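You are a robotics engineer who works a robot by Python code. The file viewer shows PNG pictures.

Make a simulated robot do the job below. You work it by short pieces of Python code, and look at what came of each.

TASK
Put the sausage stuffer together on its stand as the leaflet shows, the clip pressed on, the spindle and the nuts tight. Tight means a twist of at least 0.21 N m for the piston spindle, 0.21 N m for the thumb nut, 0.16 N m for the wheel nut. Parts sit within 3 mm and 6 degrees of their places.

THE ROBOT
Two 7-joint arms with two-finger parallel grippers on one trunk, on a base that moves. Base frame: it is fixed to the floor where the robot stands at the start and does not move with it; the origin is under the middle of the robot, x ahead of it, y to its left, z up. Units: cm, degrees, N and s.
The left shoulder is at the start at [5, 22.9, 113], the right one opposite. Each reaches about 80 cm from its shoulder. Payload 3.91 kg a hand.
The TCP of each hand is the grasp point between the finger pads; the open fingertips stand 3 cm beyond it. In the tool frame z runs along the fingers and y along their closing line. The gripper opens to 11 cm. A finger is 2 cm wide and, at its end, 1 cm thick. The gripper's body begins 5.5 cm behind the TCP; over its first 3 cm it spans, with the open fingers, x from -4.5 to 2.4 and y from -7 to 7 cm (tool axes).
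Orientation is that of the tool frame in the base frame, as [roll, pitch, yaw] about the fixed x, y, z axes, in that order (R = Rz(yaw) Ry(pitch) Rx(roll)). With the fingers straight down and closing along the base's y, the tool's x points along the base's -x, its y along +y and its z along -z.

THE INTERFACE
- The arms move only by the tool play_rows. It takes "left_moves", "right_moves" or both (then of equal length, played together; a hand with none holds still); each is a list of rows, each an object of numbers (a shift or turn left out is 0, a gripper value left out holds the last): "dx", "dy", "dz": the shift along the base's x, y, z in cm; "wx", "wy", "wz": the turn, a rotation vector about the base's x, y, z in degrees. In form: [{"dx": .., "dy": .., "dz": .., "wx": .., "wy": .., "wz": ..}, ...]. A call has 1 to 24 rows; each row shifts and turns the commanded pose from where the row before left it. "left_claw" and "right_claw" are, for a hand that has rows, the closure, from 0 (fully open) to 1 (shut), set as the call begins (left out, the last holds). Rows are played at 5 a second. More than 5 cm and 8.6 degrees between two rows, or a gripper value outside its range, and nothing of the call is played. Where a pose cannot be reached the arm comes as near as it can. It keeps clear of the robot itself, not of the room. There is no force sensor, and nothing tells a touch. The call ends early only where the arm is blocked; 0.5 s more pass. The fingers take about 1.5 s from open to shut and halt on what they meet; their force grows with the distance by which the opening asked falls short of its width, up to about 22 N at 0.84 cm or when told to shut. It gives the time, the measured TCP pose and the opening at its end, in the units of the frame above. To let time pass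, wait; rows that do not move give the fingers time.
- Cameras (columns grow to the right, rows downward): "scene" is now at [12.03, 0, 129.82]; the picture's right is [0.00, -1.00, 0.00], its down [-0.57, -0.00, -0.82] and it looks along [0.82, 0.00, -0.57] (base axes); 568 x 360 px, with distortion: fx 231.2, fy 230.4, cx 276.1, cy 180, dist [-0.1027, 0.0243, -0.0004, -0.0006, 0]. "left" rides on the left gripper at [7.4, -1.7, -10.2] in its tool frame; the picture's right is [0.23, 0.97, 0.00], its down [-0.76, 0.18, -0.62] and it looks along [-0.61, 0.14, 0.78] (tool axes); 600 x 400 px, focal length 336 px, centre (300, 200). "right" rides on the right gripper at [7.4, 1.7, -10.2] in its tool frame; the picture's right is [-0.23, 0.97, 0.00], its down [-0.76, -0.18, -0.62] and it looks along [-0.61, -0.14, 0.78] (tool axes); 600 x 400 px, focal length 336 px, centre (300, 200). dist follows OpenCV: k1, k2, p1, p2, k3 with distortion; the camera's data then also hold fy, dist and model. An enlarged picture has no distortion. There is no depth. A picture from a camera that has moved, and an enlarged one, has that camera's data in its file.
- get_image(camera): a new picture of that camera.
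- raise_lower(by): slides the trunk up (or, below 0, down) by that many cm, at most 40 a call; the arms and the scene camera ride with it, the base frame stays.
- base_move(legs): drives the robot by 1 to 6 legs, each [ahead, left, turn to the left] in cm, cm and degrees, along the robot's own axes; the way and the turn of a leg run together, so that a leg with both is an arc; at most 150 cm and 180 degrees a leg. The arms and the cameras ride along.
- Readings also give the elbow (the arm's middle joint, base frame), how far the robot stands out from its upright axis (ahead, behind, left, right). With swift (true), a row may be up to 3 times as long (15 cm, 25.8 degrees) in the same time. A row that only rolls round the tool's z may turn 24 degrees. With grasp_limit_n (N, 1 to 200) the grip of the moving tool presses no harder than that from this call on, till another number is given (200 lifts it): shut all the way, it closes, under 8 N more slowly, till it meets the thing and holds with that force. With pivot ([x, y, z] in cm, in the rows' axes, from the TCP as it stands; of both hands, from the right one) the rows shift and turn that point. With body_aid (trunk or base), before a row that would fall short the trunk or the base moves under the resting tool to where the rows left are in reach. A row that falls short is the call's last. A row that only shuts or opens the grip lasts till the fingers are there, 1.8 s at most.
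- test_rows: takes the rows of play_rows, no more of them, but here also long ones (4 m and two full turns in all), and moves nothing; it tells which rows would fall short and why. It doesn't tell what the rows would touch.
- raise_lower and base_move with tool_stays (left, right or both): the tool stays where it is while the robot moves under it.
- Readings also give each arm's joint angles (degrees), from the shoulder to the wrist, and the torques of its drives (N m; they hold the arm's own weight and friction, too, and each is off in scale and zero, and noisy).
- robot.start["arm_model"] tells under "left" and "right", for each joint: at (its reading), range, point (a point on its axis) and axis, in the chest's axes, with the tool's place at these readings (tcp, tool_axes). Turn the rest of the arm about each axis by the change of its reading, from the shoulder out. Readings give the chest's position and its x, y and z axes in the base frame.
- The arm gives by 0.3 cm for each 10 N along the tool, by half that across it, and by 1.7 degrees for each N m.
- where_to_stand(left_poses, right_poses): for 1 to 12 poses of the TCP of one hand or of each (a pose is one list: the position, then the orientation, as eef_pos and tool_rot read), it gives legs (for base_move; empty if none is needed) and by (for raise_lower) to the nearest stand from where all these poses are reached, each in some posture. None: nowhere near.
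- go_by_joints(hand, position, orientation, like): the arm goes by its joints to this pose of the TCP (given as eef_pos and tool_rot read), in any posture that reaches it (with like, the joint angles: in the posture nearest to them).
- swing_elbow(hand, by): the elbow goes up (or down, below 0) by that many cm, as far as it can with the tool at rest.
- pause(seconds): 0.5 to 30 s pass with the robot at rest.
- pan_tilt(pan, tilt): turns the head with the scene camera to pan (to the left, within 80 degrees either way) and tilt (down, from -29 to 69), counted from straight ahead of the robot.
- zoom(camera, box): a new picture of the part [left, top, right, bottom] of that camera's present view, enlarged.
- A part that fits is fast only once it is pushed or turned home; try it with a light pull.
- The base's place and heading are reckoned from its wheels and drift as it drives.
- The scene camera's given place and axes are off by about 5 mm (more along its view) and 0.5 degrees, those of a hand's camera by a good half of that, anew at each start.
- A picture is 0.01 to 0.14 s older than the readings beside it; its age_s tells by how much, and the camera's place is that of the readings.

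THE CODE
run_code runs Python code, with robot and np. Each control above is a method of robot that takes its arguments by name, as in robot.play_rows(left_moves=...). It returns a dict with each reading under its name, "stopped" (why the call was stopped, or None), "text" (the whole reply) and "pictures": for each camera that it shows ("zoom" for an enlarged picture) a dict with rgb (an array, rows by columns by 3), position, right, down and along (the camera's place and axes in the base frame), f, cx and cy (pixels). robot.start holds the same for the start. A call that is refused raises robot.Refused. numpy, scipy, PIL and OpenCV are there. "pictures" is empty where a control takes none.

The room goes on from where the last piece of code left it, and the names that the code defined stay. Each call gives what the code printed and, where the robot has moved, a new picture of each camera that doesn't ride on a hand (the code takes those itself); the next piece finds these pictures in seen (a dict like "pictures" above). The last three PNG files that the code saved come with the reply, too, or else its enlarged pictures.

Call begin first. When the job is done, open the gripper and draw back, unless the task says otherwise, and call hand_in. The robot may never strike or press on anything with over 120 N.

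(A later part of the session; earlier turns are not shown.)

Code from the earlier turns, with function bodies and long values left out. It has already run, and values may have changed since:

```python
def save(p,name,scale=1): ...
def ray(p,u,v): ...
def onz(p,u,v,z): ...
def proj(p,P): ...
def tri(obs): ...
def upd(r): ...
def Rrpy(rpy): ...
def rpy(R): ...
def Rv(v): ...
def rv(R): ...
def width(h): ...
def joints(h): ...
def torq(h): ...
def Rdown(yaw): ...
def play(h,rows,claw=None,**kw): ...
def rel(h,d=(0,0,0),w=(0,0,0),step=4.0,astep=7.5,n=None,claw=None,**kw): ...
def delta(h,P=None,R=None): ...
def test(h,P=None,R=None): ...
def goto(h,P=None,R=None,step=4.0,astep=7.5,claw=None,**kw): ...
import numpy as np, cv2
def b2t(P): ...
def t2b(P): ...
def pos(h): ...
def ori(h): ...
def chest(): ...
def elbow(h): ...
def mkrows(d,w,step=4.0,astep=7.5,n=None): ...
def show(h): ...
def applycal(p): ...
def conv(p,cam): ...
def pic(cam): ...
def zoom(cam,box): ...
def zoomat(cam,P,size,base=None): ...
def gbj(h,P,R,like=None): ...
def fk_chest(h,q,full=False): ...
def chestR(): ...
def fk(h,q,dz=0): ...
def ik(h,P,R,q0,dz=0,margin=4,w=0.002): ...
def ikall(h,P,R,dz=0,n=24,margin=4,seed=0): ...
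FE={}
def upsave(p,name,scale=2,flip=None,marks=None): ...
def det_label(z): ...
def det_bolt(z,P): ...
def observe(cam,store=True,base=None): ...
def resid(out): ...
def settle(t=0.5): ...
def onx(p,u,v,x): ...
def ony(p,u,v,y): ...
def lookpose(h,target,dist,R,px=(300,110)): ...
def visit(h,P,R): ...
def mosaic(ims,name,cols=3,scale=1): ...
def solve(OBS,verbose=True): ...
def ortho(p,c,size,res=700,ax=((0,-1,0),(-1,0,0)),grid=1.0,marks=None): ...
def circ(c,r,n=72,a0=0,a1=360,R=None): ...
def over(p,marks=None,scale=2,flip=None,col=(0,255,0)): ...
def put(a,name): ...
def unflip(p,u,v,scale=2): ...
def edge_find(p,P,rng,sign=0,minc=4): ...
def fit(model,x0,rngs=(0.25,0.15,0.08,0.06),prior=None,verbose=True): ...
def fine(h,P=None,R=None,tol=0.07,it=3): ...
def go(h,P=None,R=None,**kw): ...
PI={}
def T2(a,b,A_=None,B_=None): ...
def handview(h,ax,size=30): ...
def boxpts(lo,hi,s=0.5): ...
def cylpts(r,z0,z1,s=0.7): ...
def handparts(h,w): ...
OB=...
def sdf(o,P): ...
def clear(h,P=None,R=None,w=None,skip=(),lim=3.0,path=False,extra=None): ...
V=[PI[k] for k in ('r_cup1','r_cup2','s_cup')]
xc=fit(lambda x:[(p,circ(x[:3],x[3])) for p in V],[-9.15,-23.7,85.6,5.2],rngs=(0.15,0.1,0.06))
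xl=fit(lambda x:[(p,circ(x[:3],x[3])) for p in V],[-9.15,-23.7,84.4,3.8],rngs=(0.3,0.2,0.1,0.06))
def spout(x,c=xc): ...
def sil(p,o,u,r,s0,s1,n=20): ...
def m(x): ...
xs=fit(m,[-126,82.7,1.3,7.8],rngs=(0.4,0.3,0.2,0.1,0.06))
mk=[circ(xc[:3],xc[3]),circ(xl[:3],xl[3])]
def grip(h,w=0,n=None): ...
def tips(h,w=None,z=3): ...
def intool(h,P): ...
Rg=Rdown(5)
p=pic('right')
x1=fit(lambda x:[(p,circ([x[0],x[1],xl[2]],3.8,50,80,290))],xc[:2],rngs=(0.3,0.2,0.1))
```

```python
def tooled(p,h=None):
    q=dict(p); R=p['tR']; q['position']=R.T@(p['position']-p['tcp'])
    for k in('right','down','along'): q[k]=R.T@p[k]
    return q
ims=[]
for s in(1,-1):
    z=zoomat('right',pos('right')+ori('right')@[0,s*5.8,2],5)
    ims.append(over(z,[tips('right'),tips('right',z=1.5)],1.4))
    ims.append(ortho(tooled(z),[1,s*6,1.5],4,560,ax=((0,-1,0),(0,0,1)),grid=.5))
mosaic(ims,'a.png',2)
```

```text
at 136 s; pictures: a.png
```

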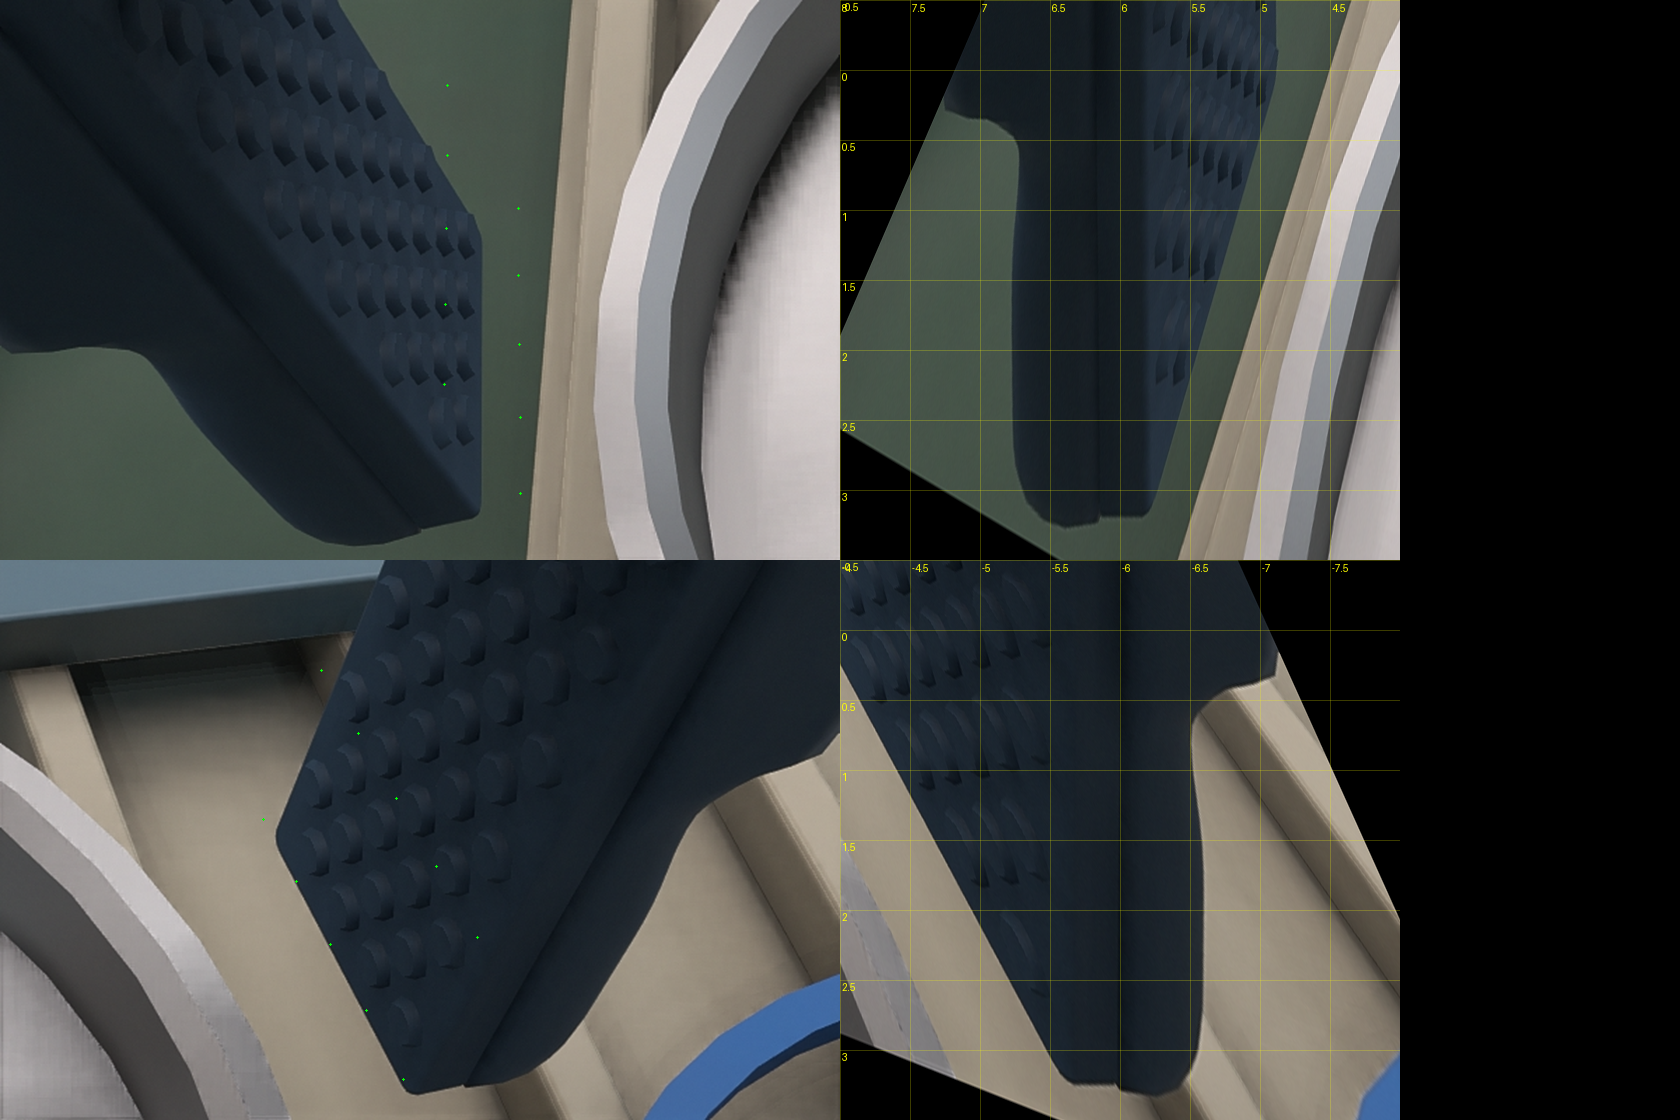

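```python
rel('right',[-0.08,0.03,-3.0],step=0.5); settle(); show('right')
print(grip('right',0)); show('right'); Pg=pos('right'); Rg=ori('right')
pg=pic('right')
rel('right',[0,0,4],step=1); settle(); show('right')
p=pic('right'); q=tooled(p)
xt=fit(lambda x:[(q,circ([x[0],x[1],x[2]+1.2],3.8,50,-100,100)),(q,circ([x[0],x[1],x[2]],5.22,30,-40,40))],[0,0.08,Pg[2]-85.61],rngs=(0.3,0.2,0.1))
put(over(p,[circ(xt[:3],5.22)@ori('right').T+pos('right'),circ(xt[:3]+[0,0,1.2],3.8)@ori('right').T+pos('right')]),'a.png')
```

```text
right P [ -9.04 -23.72  86.24] rot(vs down) [ 0.1  -0.1   4.94] w 11.0 j [ 104.1   59.  -123.2  126.6  -97.    68.9 -118.4] tq [10.36 -0.16  5.92 -1.05 -0.18  0.   -0.09] elbow [-22.4  -48.73 116.08] chest [-44.26   0.17 113.26]
10.39
right P [ -9.04 -23.71  86.25] rot(vs down) [ 0.   -0.1   4.84] w 10.39 j [ 104.1   59.  -123.2  126.6  -97.    68.9 -118.3] tq [ 9.96 -0.61  5.91 -1.09 -0.25  0.02 -0.07] elbow [-22.4  -48.73 116.08] chest [-44.26   0.17 113.26]
right P [ -9.19 -23.78  90.38] rot(vs down) [ 0.1  -0.1   4.84] w 10.39 j [ 108.8   60.9 -119.7  128.3  -91.1   74.1 -119.9] tq [10.81 -1.59  7.07 -1.71 -0.21  0.01 -0.08] elbow [-23.46 -49.32 117.57] chest [-44.23   0.15 113.26]
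fit [-0.114, 0.069, 0.816] n 78 med|r| mm 0.06 inl 0.88
at 141 s; pictures: scene, a.png
```

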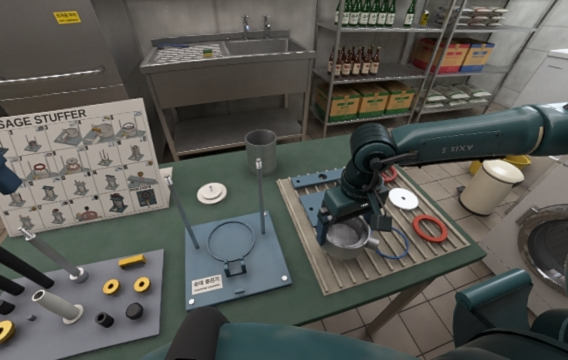

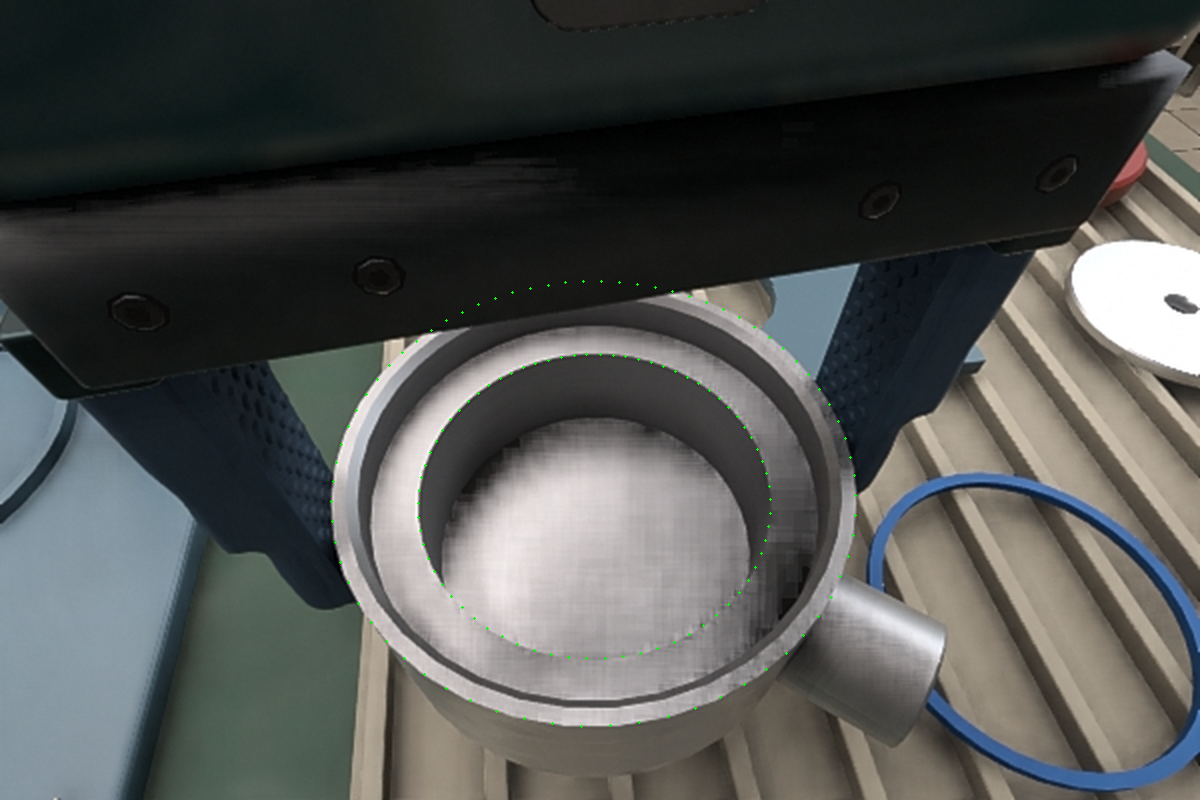

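```python
src='''
def armclear(h,W=None,E=None):
    W=pos(h)+ori(h)@[0,0,-19] if W is None else W; E=elbow(h) if E is None else E
    t=np.linspace(0,1,60)[:,None]; Q=W+(E-W)*t; r=3.3+1.7*t[:,0]
    return {n:round(float((sdf(o,Q)-r).min()),2) for n,o in OB.items() if (sdf(o,Q)-r).min()<4}
def armclear_at(h,P,R):
    q,e=ik(h,np.array(P,float),R,joints(h)); pts=fk(h,q)[2]
    return armclear(h,pts[5],pts[3]),q.round(0),round(e,2)
def place_pose(h,pt,target,R):
    return np.array(target,float)-R@np.array(pt,float)
def w2t(h,P): return np.atleast_2d(P)@ori(h).T+pos(h)
def reg(cam):
    o=observe(cam,store=False)
    if not o: return None
    e=np.array([(onz(z,d[0],d[1],FE[n][2])-FE[n])[:2] for n,z,d in o]); print('reg',cam,[n for n,_,_ in o],np.median(e,0),e.std(0)); return np.median(e,0)
'''
open('helpers6.py','w').write(src); exec(src)
z=tooled(zoomat('right',w2t('right',[5,-4,3])[0],10))
def m(x):
    a=np.radians(x[0]); u=np.array([np.cos(a),np.sin(a),0]); o=np.array([xt[0],xt[1],xt[2]+2.34])
    return [(z,s) for s in sil(z,o,u,x[1],6.0,7.2)]
xs2=fit(m,[-45,1.3],rngs=(0.3,0.2,0.1))
# spout direction in world for current pose
u=ori('right')@[np.cos(np.radians(xs2[0])),np.sin(np.radians(xs2[0])),0]; a=np.degrees(np.arctan2(u[1],u[0])); yaw_now=rv(ori('right')@Rdown(0).T)[2]
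yawp=yaw_now+(-180-a); print(a,yawp)
Rp=Rdown(yawp)
Pp=place_pose('right',xt[:3],[0,0,92],Rp); print(Pp)
go('right',[-10,-23,95]); print(clear('right',[-15,-2,95],Rp,path=True))
go('right',[-15,-2,95],Rp)
print(clear('right',Pp+[0,0,1],Rp,path=True),armclear_at('right',Pp,Rp),armclear_at('right',Pp-[0,0,6.5],Rp)); show('right')
upd(robot.pan_tilt(pan=0,tilt=42))
```

```text
fit [-44.897, 1.296] n 40 med|r| mm 0.03 inl 0.93
-130.26247783742625 -44.89743735394199
[-0.13  0.03 92.82]
{}
{'fingers-rodL': 2.18, 'body-rodL': 1.95, 'body-rodR': 1.82, 'cam-rodL': 2.26} ({}, array([ 105.,   12., -110.,   92.,  -76.,   73.,  -60.]), np.float64(0.0)) ({'rodR': 0.98}, array([  99.,   10., -115.,   90.,  -81.,   67.,  -59.]), np.float64(0.0))
right P [-15.09  -1.79  95.12] rot(vs down) [ -0.13  -0.06 -44.66] w 10.39 j [ 113.    16.2 -107.6  124.3  -76.7   69.2  -33.2] tq [12.4   2.61  7.12 -3.16 -0.21 -0.01 -0.14] elbow [-10.99 -29.87 124.23] chest [-44.14   0.1  112.98]
at 146 s; pictures: scene, 485_zoom.png
```

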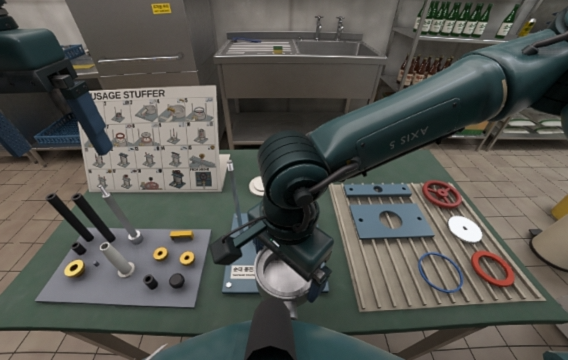

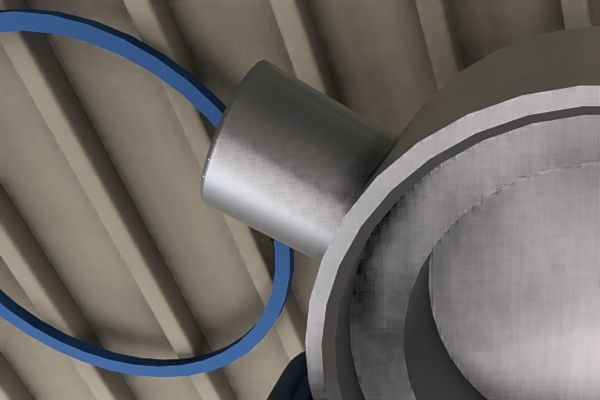

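```python
go('right',Pp+[0,0,1],Rp,step=2)
upd(robot.swing_elbow(hand='right',by=6)); settle(); show('right'); print(armclear('right'))
go('right',Pp-[0,0,2.3],Rp,step=1); fine('right',Pp-[0,0,2.3],Rp); show('right'); print(armclear('right'))
reg('right'); reg('scene')
p=pic('right')
put(over(p,[circ([0,0,81.84],5.81),w2t('right',circ(xt[:3],5.22))]),'a.png')
z=zoomat('scene',[-4,0,85],20); put(over(z,[circ([0,0,81.84],5.81),w2t('right',circ(xt[:3],5.22))]),'b.png')
```

```text
right P [-0.25 -0.05 93.78] rot(vs down) [  0.16   0.38 -45.16] w 10.39 j [ 118.4    5.7 -125.8   92.5  -58.3   60.   -66.1] tq [15.17  3.59  6.65 -4.91 -0.21  0.03 -0.07] elbow [-11.29 -24.26 126.6 ] chest [-44.18   0.07 112.94]
{}
right P [-0.21  0.03 90.58] rot(vs down) [  0.27   0.11 -44.76] w 10.39 j [ 115.     4.3 -127.7   91.8  -61.3   57.   -65.1] tq [15.99  3.14  6.58 -4.63 -0.21  0.   -0.09] elbow [-10.5  -23.43 124.91] chest [-44.18   0.08 112.94]
{}
reg right ['b1'] [-0.02  0.22] [0. 0.]
reg scene ['l0', 'l1', 'l2', 'l3', 'b0', 'b1'] [-0.01 -0.02] [0.01 0.01]
at 155 s; pictures: scene, a.png, b.png
```

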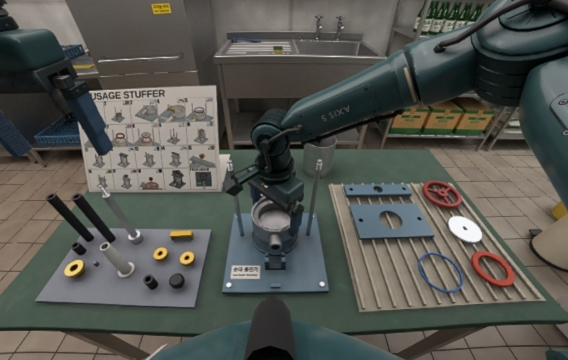

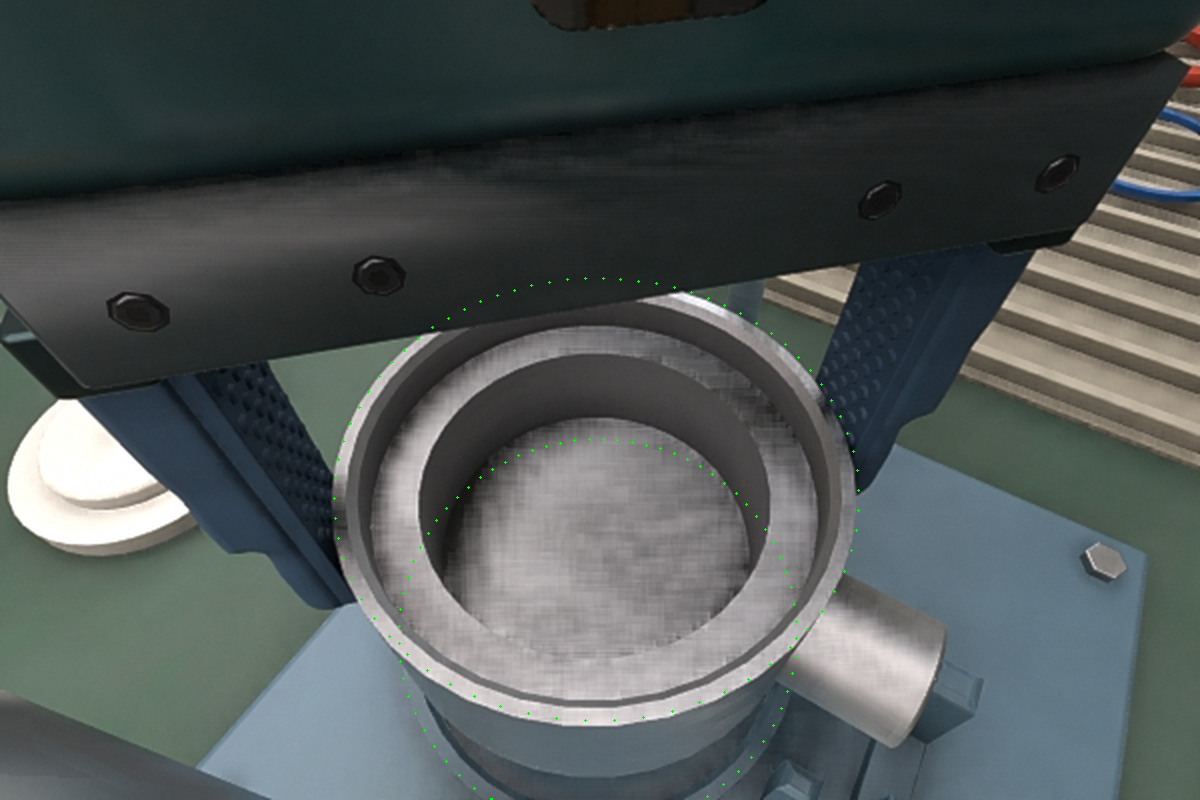

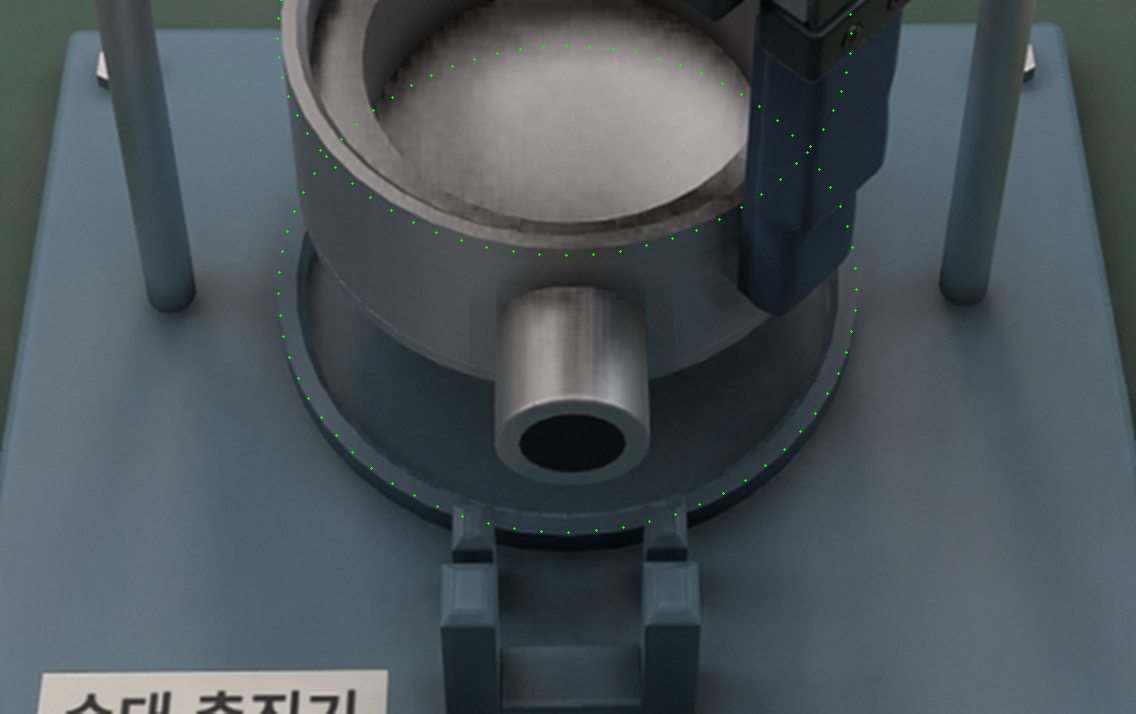

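```python
def descend(h,dzs,xy=None,verbose=True,gain=0.7):
    for dz in dzs:
        p0=pos(h); c=np.zeros(2) if xy is None else np.clip((np.array(xy)-p0[:2])*gain,-0.15,0.15)
        r=rel(h,[c[0],c[1],-dz],step=0.35); settle()
        if verbose: print('cmd %.2f got %.2f'%(dz,p0[2]-pos(h)[2]),pos(h),rv(ori(h)@Rdown(0).T),'w',width(h),'tq',torq(h))
        if r.get('stopped'): break
descend('right',[1.5,1.2],xy=[-0.18,0.07])
mk=[circ([0,0,81.84],5.81),w2t('right',circ([xt[0],xt[1],0.68],5.22))]
z=zoomat('scene',[-4,0,84],18); put(over(z,mk),'b.png')
p=pic('right'); put(over(p,mk),'a.png')
```

```text
cmd 1.50 got 1.57 [ 0.04  0.17 89.01] [  0.27   0.11 -44.76] w 10.39 tq [16.23  2.98  6.48 -4.46 -0.19  0.03 -0.11]
cmd 1.20 got 1.37 [-0.03  0.05 87.64] [  0.27   0.11 -44.76] w 10.39 tq [15.86  3.36  6.28 -4.39 -0.2   0.02 -0.1 ]
at 158 s; pictures: scene, b.png, a.png
```

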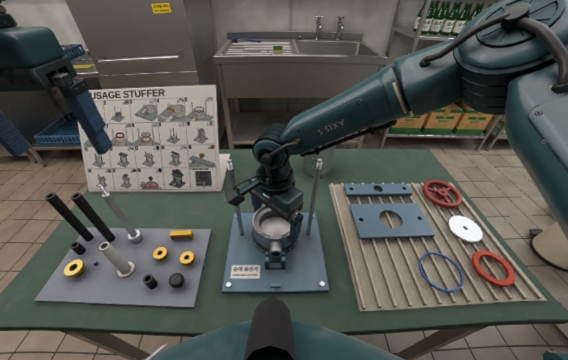

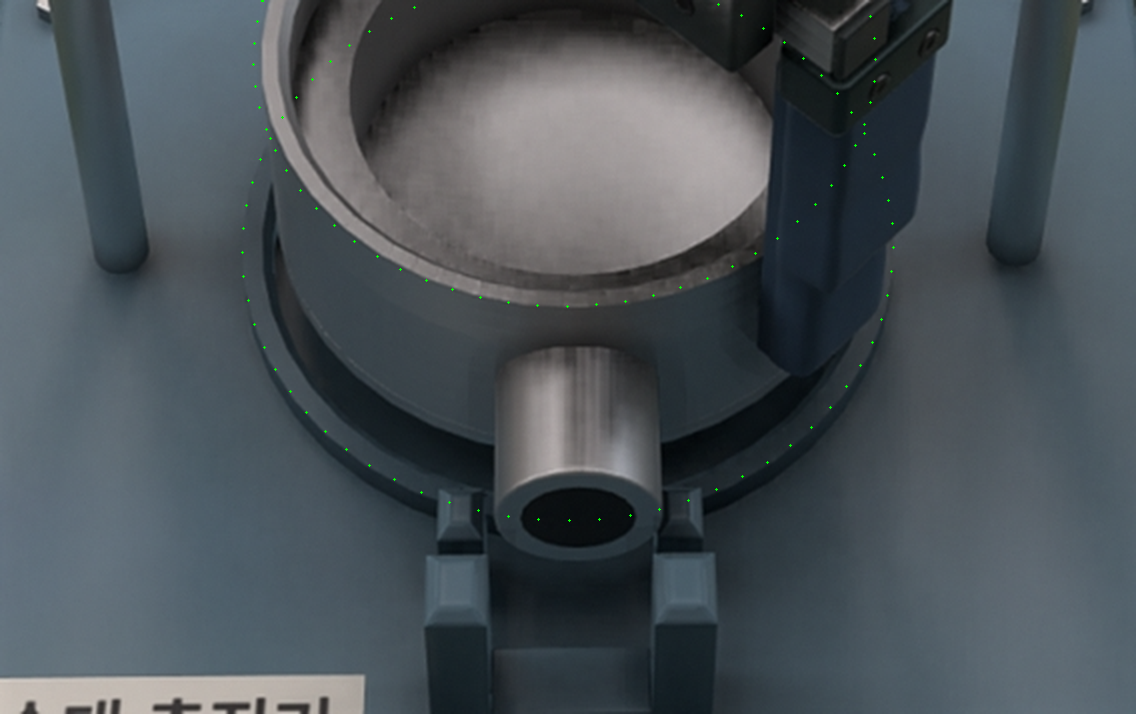

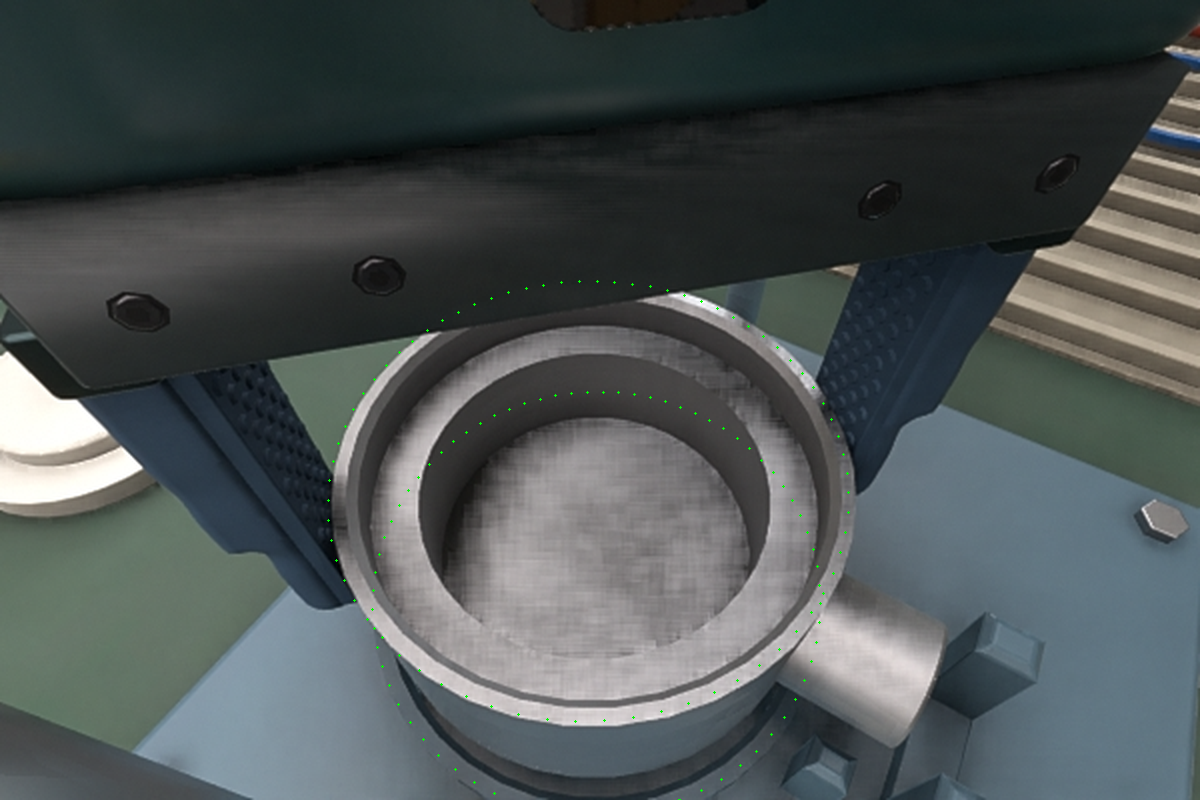

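```python
rel('right',[-0.06,0.1,0]); settle()
descend('right',[0.4,0.4,0.3,0.3,0.2])
mk=[circ([0,0,81.84],5.81),circ([0,0,85.6],5.22)]
z=zoomat('scene',[-4,0,84],18); put(over(z,mk),'b.png')
p=pic('right'); put(over(p,mk),'a.png'); print(armclear('right'))
```

```text
cmd 0.40 got 0.59 [-0.3   0.19 87.17] [  0.27   0.11 -44.76] w 10.39 tq [16.16  2.69  6.52 -4.33 -0.2   0.02 -0.11]
cmd 0.40 got 0.15 [-0.28  0.27 87.02] [  0.27   0.11 -44.76] w 10.39 tq [16.04  2.77  6.43 -4.24 -0.2   0.03 -0.09]
cmd 0.30 got 0.50 [-0.25  0.16 86.52] [  0.27   0.11 -44.76] w 10.39 tq [16.41  3.16  6.6  -4.16 -0.19  0.   -0.08]
cmd 0.30 got 0.18 [-0.2   0.13 86.34] [  0.13   0.06 -44.76] w 10.39 tq [15.86  2.26  6.13 -4.01 -0.24 -0.02 -0.1 ]
cmd 0.20 got 0.01 [-0.19  0.14 86.33] [ -0.     0.   -44.66] w 10.39 tq [14.59  2.72  5.51 -3.6  -0.21 -0.1  -0.08]
{'rodR': 2.39}
at 165 s; pictures: scene, b.png, a.png
```

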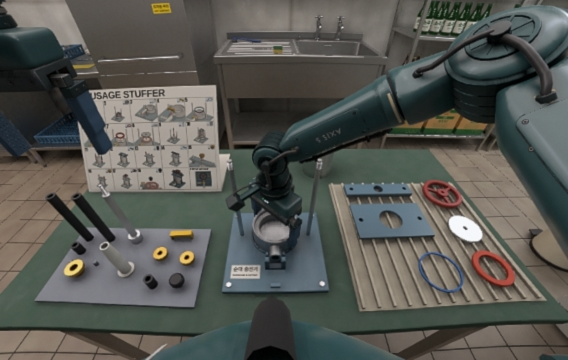

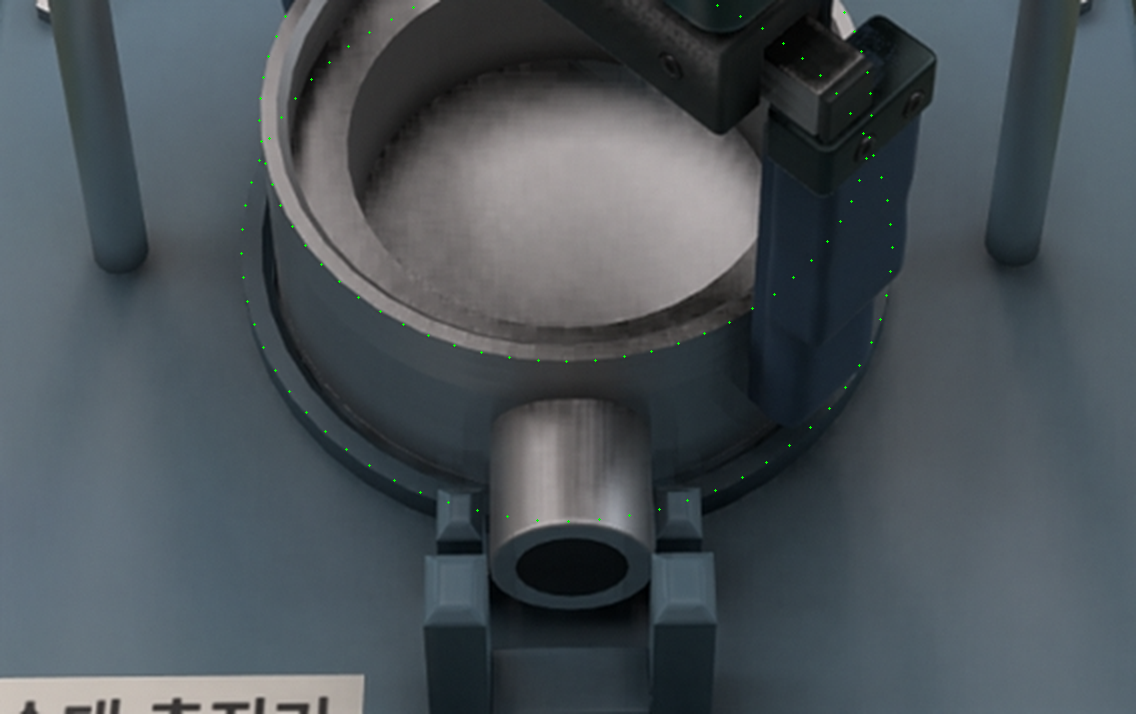

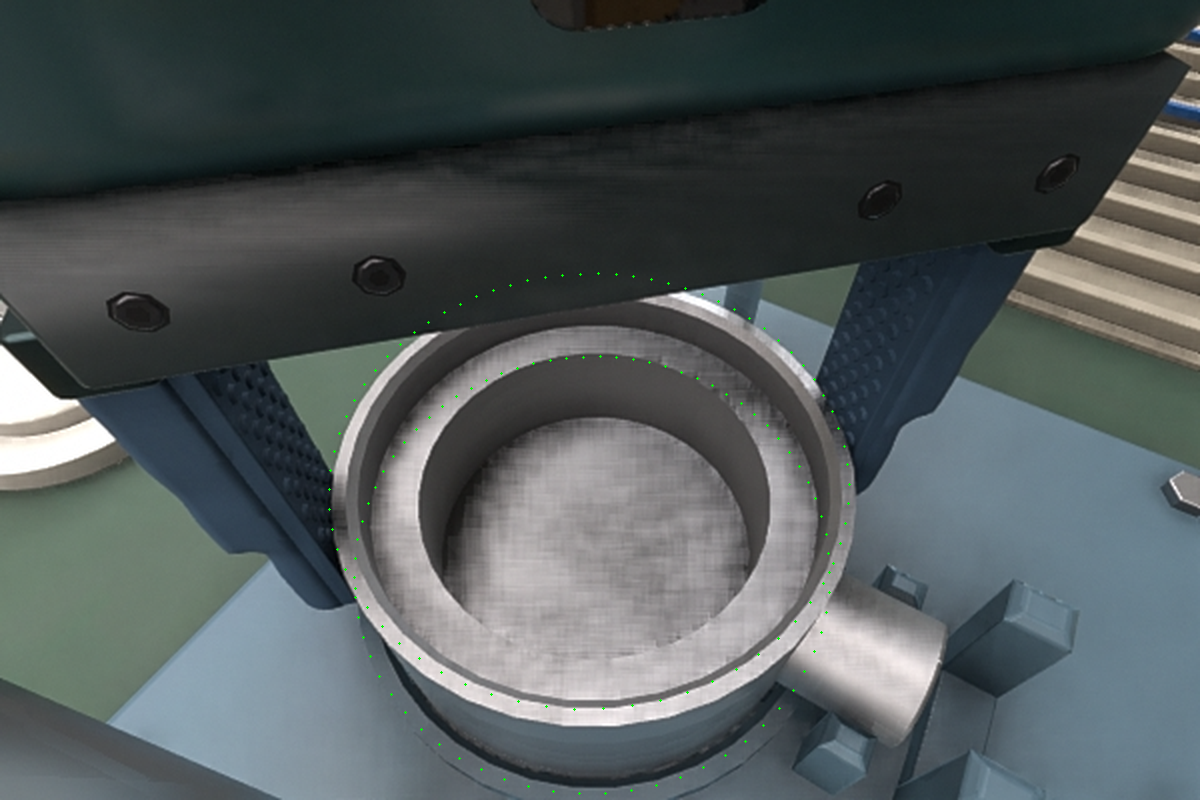

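```python
grip('right',11)
rel('right',[0,0,6],step=1.5); settle()
p=pic('right'); reg('right')
x1=fit(lambda x:[(p,circ([x[0],x[1],84.4],3.8,50))],[0,0],rngs=(0.3,0.2,0.1))
print(clear('right',[-15,-4,100],path=True))
go('right',[-15,-4,100]); go('right',[-14,-24,104],Rdown(0))
z=zoomat('scene',[-3,0,84],20); 
x1=fit(lambda x:[(z,circ([x[0],x[1],x[2]-1.2],3.8,50)),(z,circ([x[0],x[1],x[2]],5.2,50))],[0,0,85.6],rngs=(0.2,0.1,0.06))
put(over(z,mk),'b.png')
OB['cup']=('cyl',0,0,5.22,81.2,85.65)
```

```text
reg right ['b1', 'b3'] [-0.02  0.18] [0.04 0.05]
fit [-0.033, 0.186] n 44 med|r| mm 0.05 inl 1.00
{'body-rodL': 2.21, 'body-rodR': 1.68, 'cam-rodL': 2.24, 'fingers-rodL': 2.46}
fit [-0.114, -0.008, 85.794] n 77 med|r| mm 0.07 inl 1.00
at 172 s; pictures: scene, b.png
```

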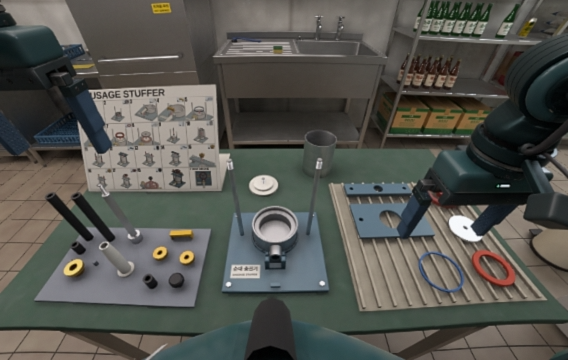

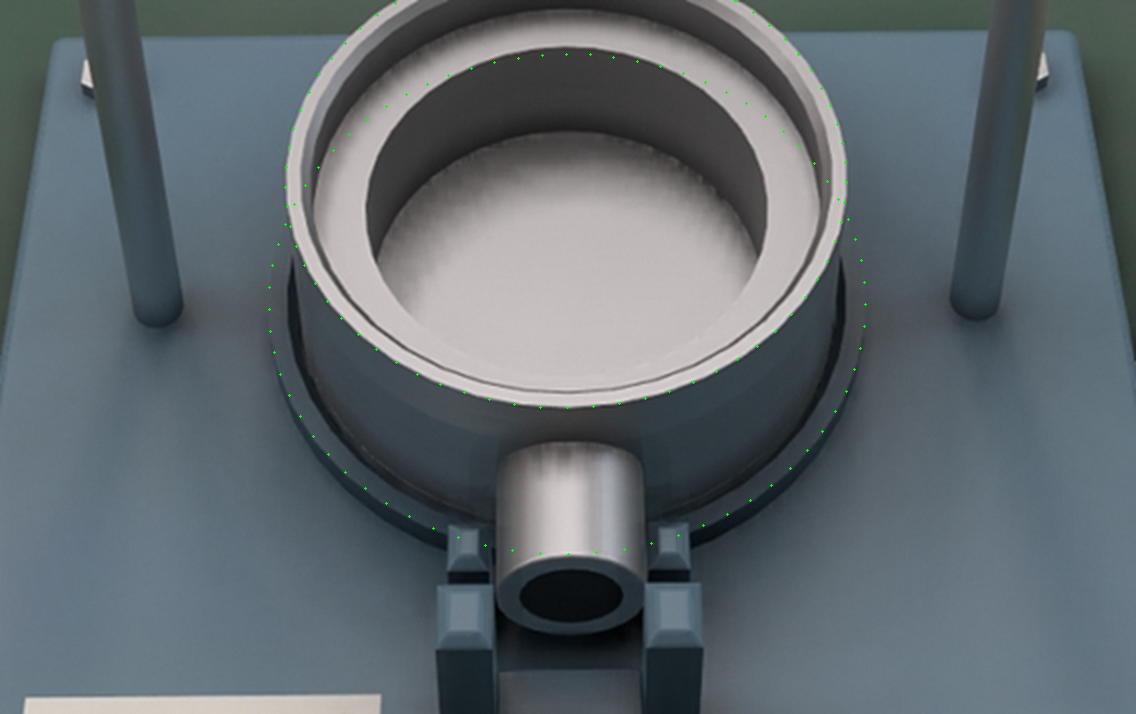

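```python
upd(robot.pan_tilt(pan=20,tilt=42)); settle()
PI['s_tray']=zoomat('scene',[-6,34,84],50); put(over(PI['s_tray']),'a.png')
go('left',[-16,33,107],Rdown(0)); show('left')
PI['l_tray']=pic('left'); put(over(PI['l_tray']),'b.png')
put(ortho(PI['s_tray'],[-5,33,80.6],40,1000,grid=2),'c.png')
```

```text
left P [-15.49  32.75 106.87] rot(vs down) [0.3  0.   0.04] w 11.0 j [ 141.6   83.3 -113.4  131.6  -66.9  106.9 -129.2] tq [ 5.8  -7.86  4.02 -1.92  0.05  0.1   0.03] elbow [-34.98  53.79 116.73] chest [-44.16   0.12 112.79]
at 175 s; pictures: scene, a.png, b.png, c.png
```

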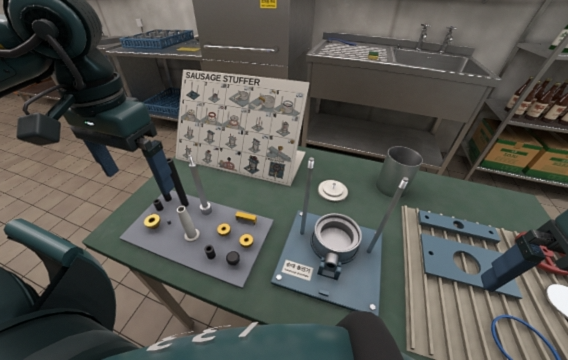

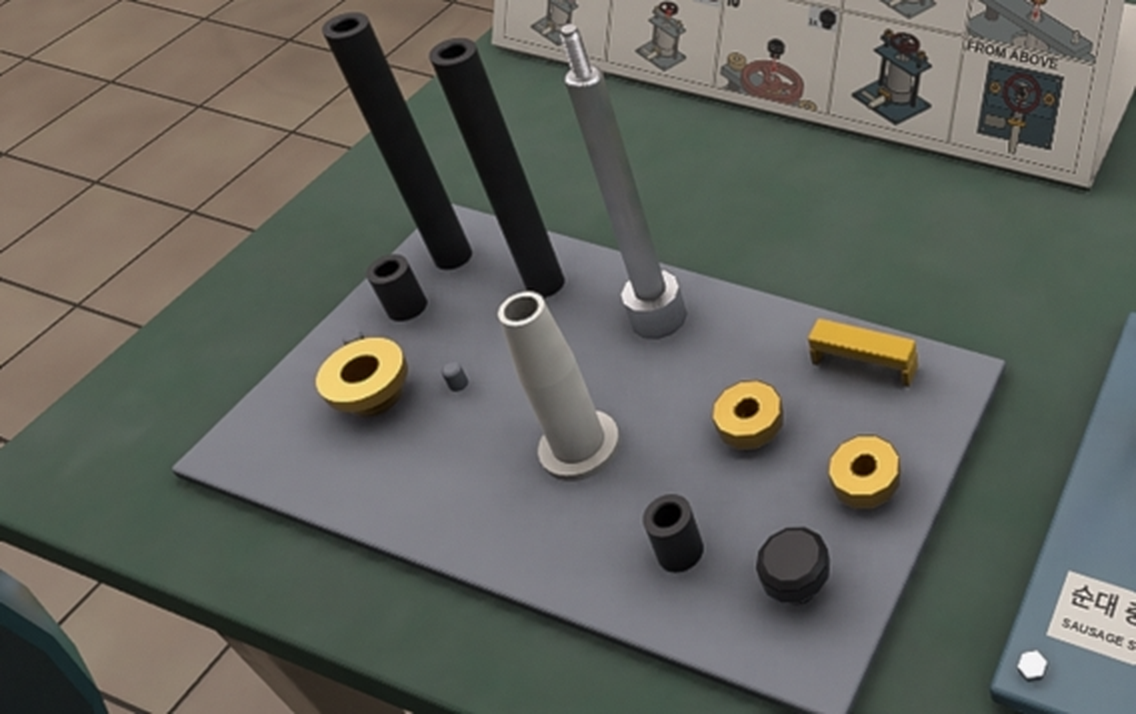

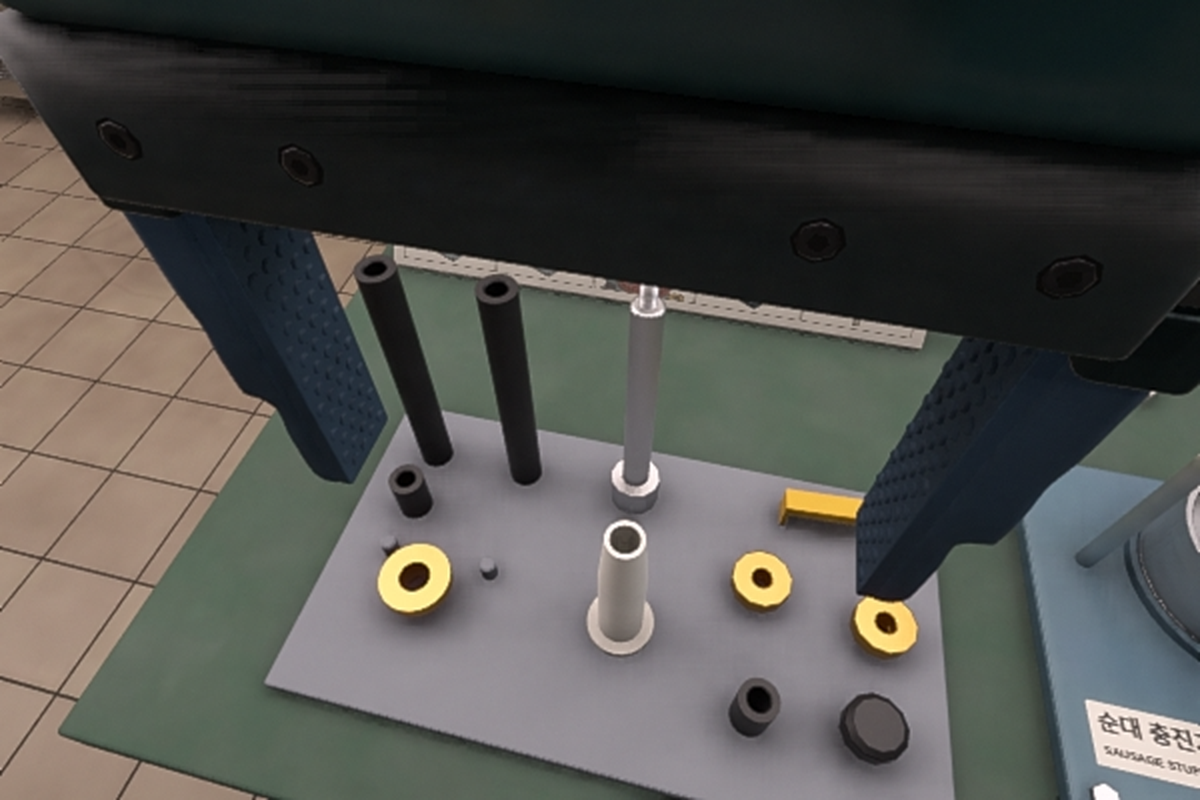

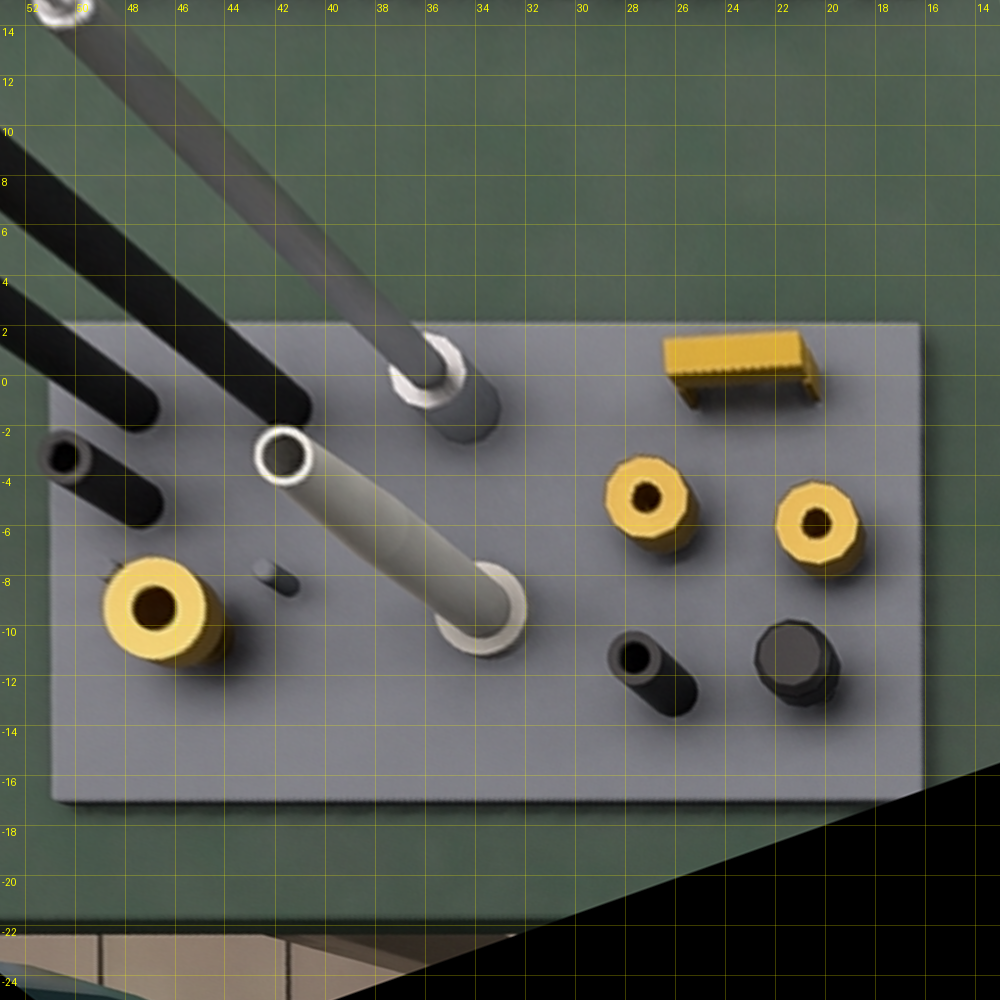

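```python
A,B=PI['s_tray'],PI['l_tray']
IT={}
for n,a,b in [('sl1',(346,26),(375,269)),('sl2',(453,52),(497,289)),('spin_sh',(582,74),(648,305)),('noz',(521,308),(625,539)),('ss2',(388,267),(406,477)),('ss1',(667,514),(758,697)),('bush',(359,368),(414,576)),('nut1',(747,407),(762,577)),('nut2',(863,465),(885,623)),('knob',(793,555),(875,727)),('peg',(451,369),(488,564)),('traycorner',(174,468),(266,682)),('clipL',(809,336),(786,510))]:
    X,e=T2(a,b); IT[n]=X; print(n,X,e)
PI['l_noz1']=zoomat('left',[-9.4,33.7,85],16)
go('left',[-20,30,92],Rv([0,-25,0])@Rdown(0)); show('left')
PI['l_noz2']=zoomat('left',[-9.4,33.7,85],20)
put(over(PI['l_noz1']),'a.png');put(over(PI['l_noz2']),'b.png')
```

```text
sl1 [-1.9  46.89 96.71] [0.04, 0.04]
sl2 [-1.89 40.89 96.71] [0.04, 0.04]
spin_sh [-1.87 33.96 97.23] [0.05, 0.05]
noz [-9.93 33.06 91.16] [0.02, 0.02]
ss2 [-5.59 46.7  84.37] [0.02, 0.02]
ss1 [-12.85  25.87  84.03] [0.01, 0.01]
bush [-10.84  44.1   83.62] [0.02, 0.02]
nut1 [-6.2  26.03 82.84] [0.02, 0.02]
nut2 [-7.22 19.59 82.78] [0.02, 0.02]
knob [-12.54  20.29  83.27] [0.12, 0.12]
peg [-8.86 40.81 82.58] [0.01, 0.01]
traycorner [-17.18  50.06  81.34] [0.0, 0.0]
clipL [-1.79 25.07 83.18] [0.14, 0.14]
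Traceback (most recent call last):
  File "code39", line 7, in <module>
    go('left',[-20,30,92],Rv([0,-25,0])@Rdown(0)); show('left')
    ~~^^^^^^^^^^^^^^^^^^^^^^^^^^^^^^^^^^^^^^^^^^^
Exception: left hand would fall short: row 2, 3, 4 (row 2: joint 4 at its end (1 is at the shoulder); short by 2.8 cm and 4.0 degrees; the last pose is in reach with the trunk moved by 15.0 cm; with body_aid the robot looks for a place from which the rows are in reach)
at 175 s; pictures: scene, 572_zoom.png
```

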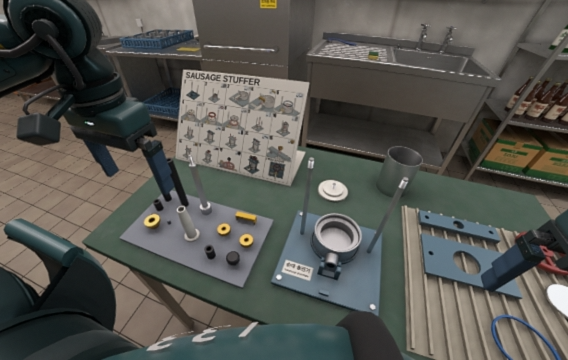

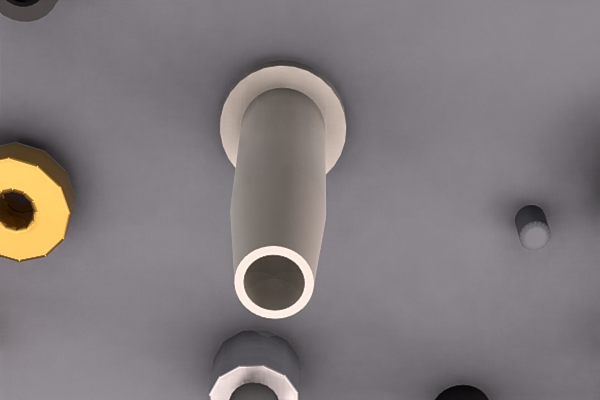

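```python
OB['tray']=('box',[-17.3,16,80],[2,50.2,81.3])
for n,r in dict(sl1=.95,sl2=.95,noz=1.2,ss1=.95,ss2=.95,bush=2,nut1=1.6,nut2=1.6,knob=1.6).items(): OB[n]=('cyl',IT[n][0],IT[n][1],r,81,IT[n][2])
OB['spin']=('cyl',-1.87,33.96,0.9,81,99.8); OB['spinfoot']=('cyl',-1.87,33.96,1.5,81,83.6)
OB['clip']=('box',[-2.2,19.6,81],[-0.4,25.3,83.3])
print(onz(*unflip(A,1090,187),80.3),onz(*unflip(A,493,47),80.3))
S=pic('scene'); print(tri([(S,307,87)]+[unflip(PI['l_tray'],918,348)])[0])
def Rside(az,alpha,up=True): return Rv([0,0,az])@Rv([0,-alpha,0])@Rdown(180 if up else 0)
G=np.array([-9.93,33.06,85.2])
for al in(65,):
  for up in(True,False):
    for az in(-60,-30,0,30,60):
        R=Rside(az,al,up); P=G-R@[0,0,1.8]
        for dz in (0,12):
            s=ikall('left',P,R,dz,n=10)
            print(al,up,az,dz,(s[0][0].round(0),round(s[0][1]),s[0][2].round(0)) if s else None)
        print('   ',clear('left',P,R,5,skip=['noz'],lim=2))
    R=Rv([0,al-90,0])@Rdown(0 if up else 180); P=np.array([-11.5,0,83.25])-R@[0,0,1.8]
    for dz in(0,12):
        s=ikall('left',P,R,dz,n=14); print('PLACE',up,dz,[(a[0].round(0),round(a[1])) for a in s[:3]])
    print('   ',clear('left',P,R,2.4,lim=2))
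```

```text
[16.19 16.04 80.3 ] [15.96 58.56 80.3 ]
[ -2.11  17.37 108.53]
65 True -60 0 (array([  45.,   98.,  -89.,  111.,    1.,   39., -128.]), 33, array([-41.,  54., 115.]))
65 True -60 12 (array([-25.,  37.,  17.,  92., -71.,  68., -94.]), 41, array([-47.,  42., 102.]))
    {'body-bush': 0.88}
65 True -30 0 (array([ -27.,    8.,   42.,  129., -102.,   72.,  -55.]), 15, array([-51.,  29.,  85.]))
65 True -30 12 (array([  17.,   84.,  -84.,  109., -102.,  -34.,  -20.]), 35, array([-37.,  54., 120.]))
    {}
65 True 0 0 None
65 True 0 12 (array([ -8.,  74., -60., 120., -58., -54., -58.]), 24, array([-39.,  52., 114.]))
    {}
65 True 30 0 None
65 True 30 12 (array([-26.,  40., -28., 121., -50., -68., -86.]), 23, array([-48.,  42., 102.]))
    {'body-ss1': 1.66}
65 True 60 0 (array([  -6.,   27.,  -31.,  133.,  -50., -111., -105.]), 4, array([-40.,  36.,  85.]))
65 True 60 12 (array([  5.,  39., -55., 113., 146., 111., 110.]), 4, array([-36.,  41., 100.]))
    {'body-ss1': 0.7, 'body-knob': 1.83}
PLACE True 0 [(array([  93.,    7., -115.,  125., -124.,   82.,  -54.]), 19), (array([  89.,    9., -112.,  125., -126.,   86.,  -57.]), 19), (array([  94.,    7., -115.,  125.,   56.,  -82.,  126.]), 19)]
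PLACE True 12 [(array([  71.,    8., -120.,  112.,   36.,  -81.,  121.]), 27), (array([ 19.,  13., -70., 112.,  -1., -98.,  71.]), 17), (array([  67.,   11., -116.,  112., -147.,   84.,  -63.]), 17)]
    {'fingers-table': 1.74, 'fingers-plate': 0.44, 'fingers-fork': 0.69}
65 False -60 0 (array([-32.,  44.,  30., 111., -68.,  69., 104.]), 33, array([-49.,  45.,  93.]))
65 False -60 12 (array([-24.,  37.,  17.,  92., 108., -69., -94.]), 42, array([-47.,  42., 102.]))
    {'cam-table': 1.21, 'cam-tray': 0.59}
65 False -30 0 (array([-44.,  30.,  33., 129., -92.,  44., 129.]), 15, array([-56.,  39.,  93.]))
65 False -30 12 (array([-28.,   5.,  34., 109.,  82., -62., -78.]), 28, array([-52.,  27.,  97.]))
    {'cam-table': 1.8}
65 False 0 0 None
65 False 0 12 (array([ -37.,   -3.,   23.,  120., -125.,   28.,  130.]), 20, array([-56.,  22.,  99.]))
    {}
65 False 30 0 None
65 False 30 12 (array([  58.,   53., -132.,  121.,  160.,  103.,  -39.]), 4, array([-23.,  47., 113.]))
    {'cam-table': 1.22}
65 False 60 0 (array([  -6.,   27.,  -31.,  133.,  130.,  111., -105.]), 4, array([-40.,  36.,  85.]))
65 False 60 12 (array([-24., -19.,   1., 113., -77., -55.,  74.]), 4, array([-49.,  13.,  97.]))
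    {'cam-table': 1.21, 'cam-tray': -0.09, 'cam-knob': 0.0}
PLACE False 0 [(array([  99.,    4., -120.,  125., -121.,   76.,  130.]), 19), (array([  82.,   11., -107.,  125., -129.,   91.,  119.]), 19), (array([  53.,   14.,  -84.,  125., -148.,  111.,   96.]), 4)]
PLACE False 12 [(array([  20.,   14.,  -71.,  112.,   -0.,  -98., -108.]), 17), (array([  82.,    1., -130.,  112., -138.,   73.,  132.]), 17), (array([  55.,   15., -105.,  112., -154.,   90.,  106.]), 10)]
    {'fingers-table': 1.74, 'fingers-plate': 0.44, 'fingers-fork': 0.69}
at 175 s; pictures: none, as the robot has not moved
```

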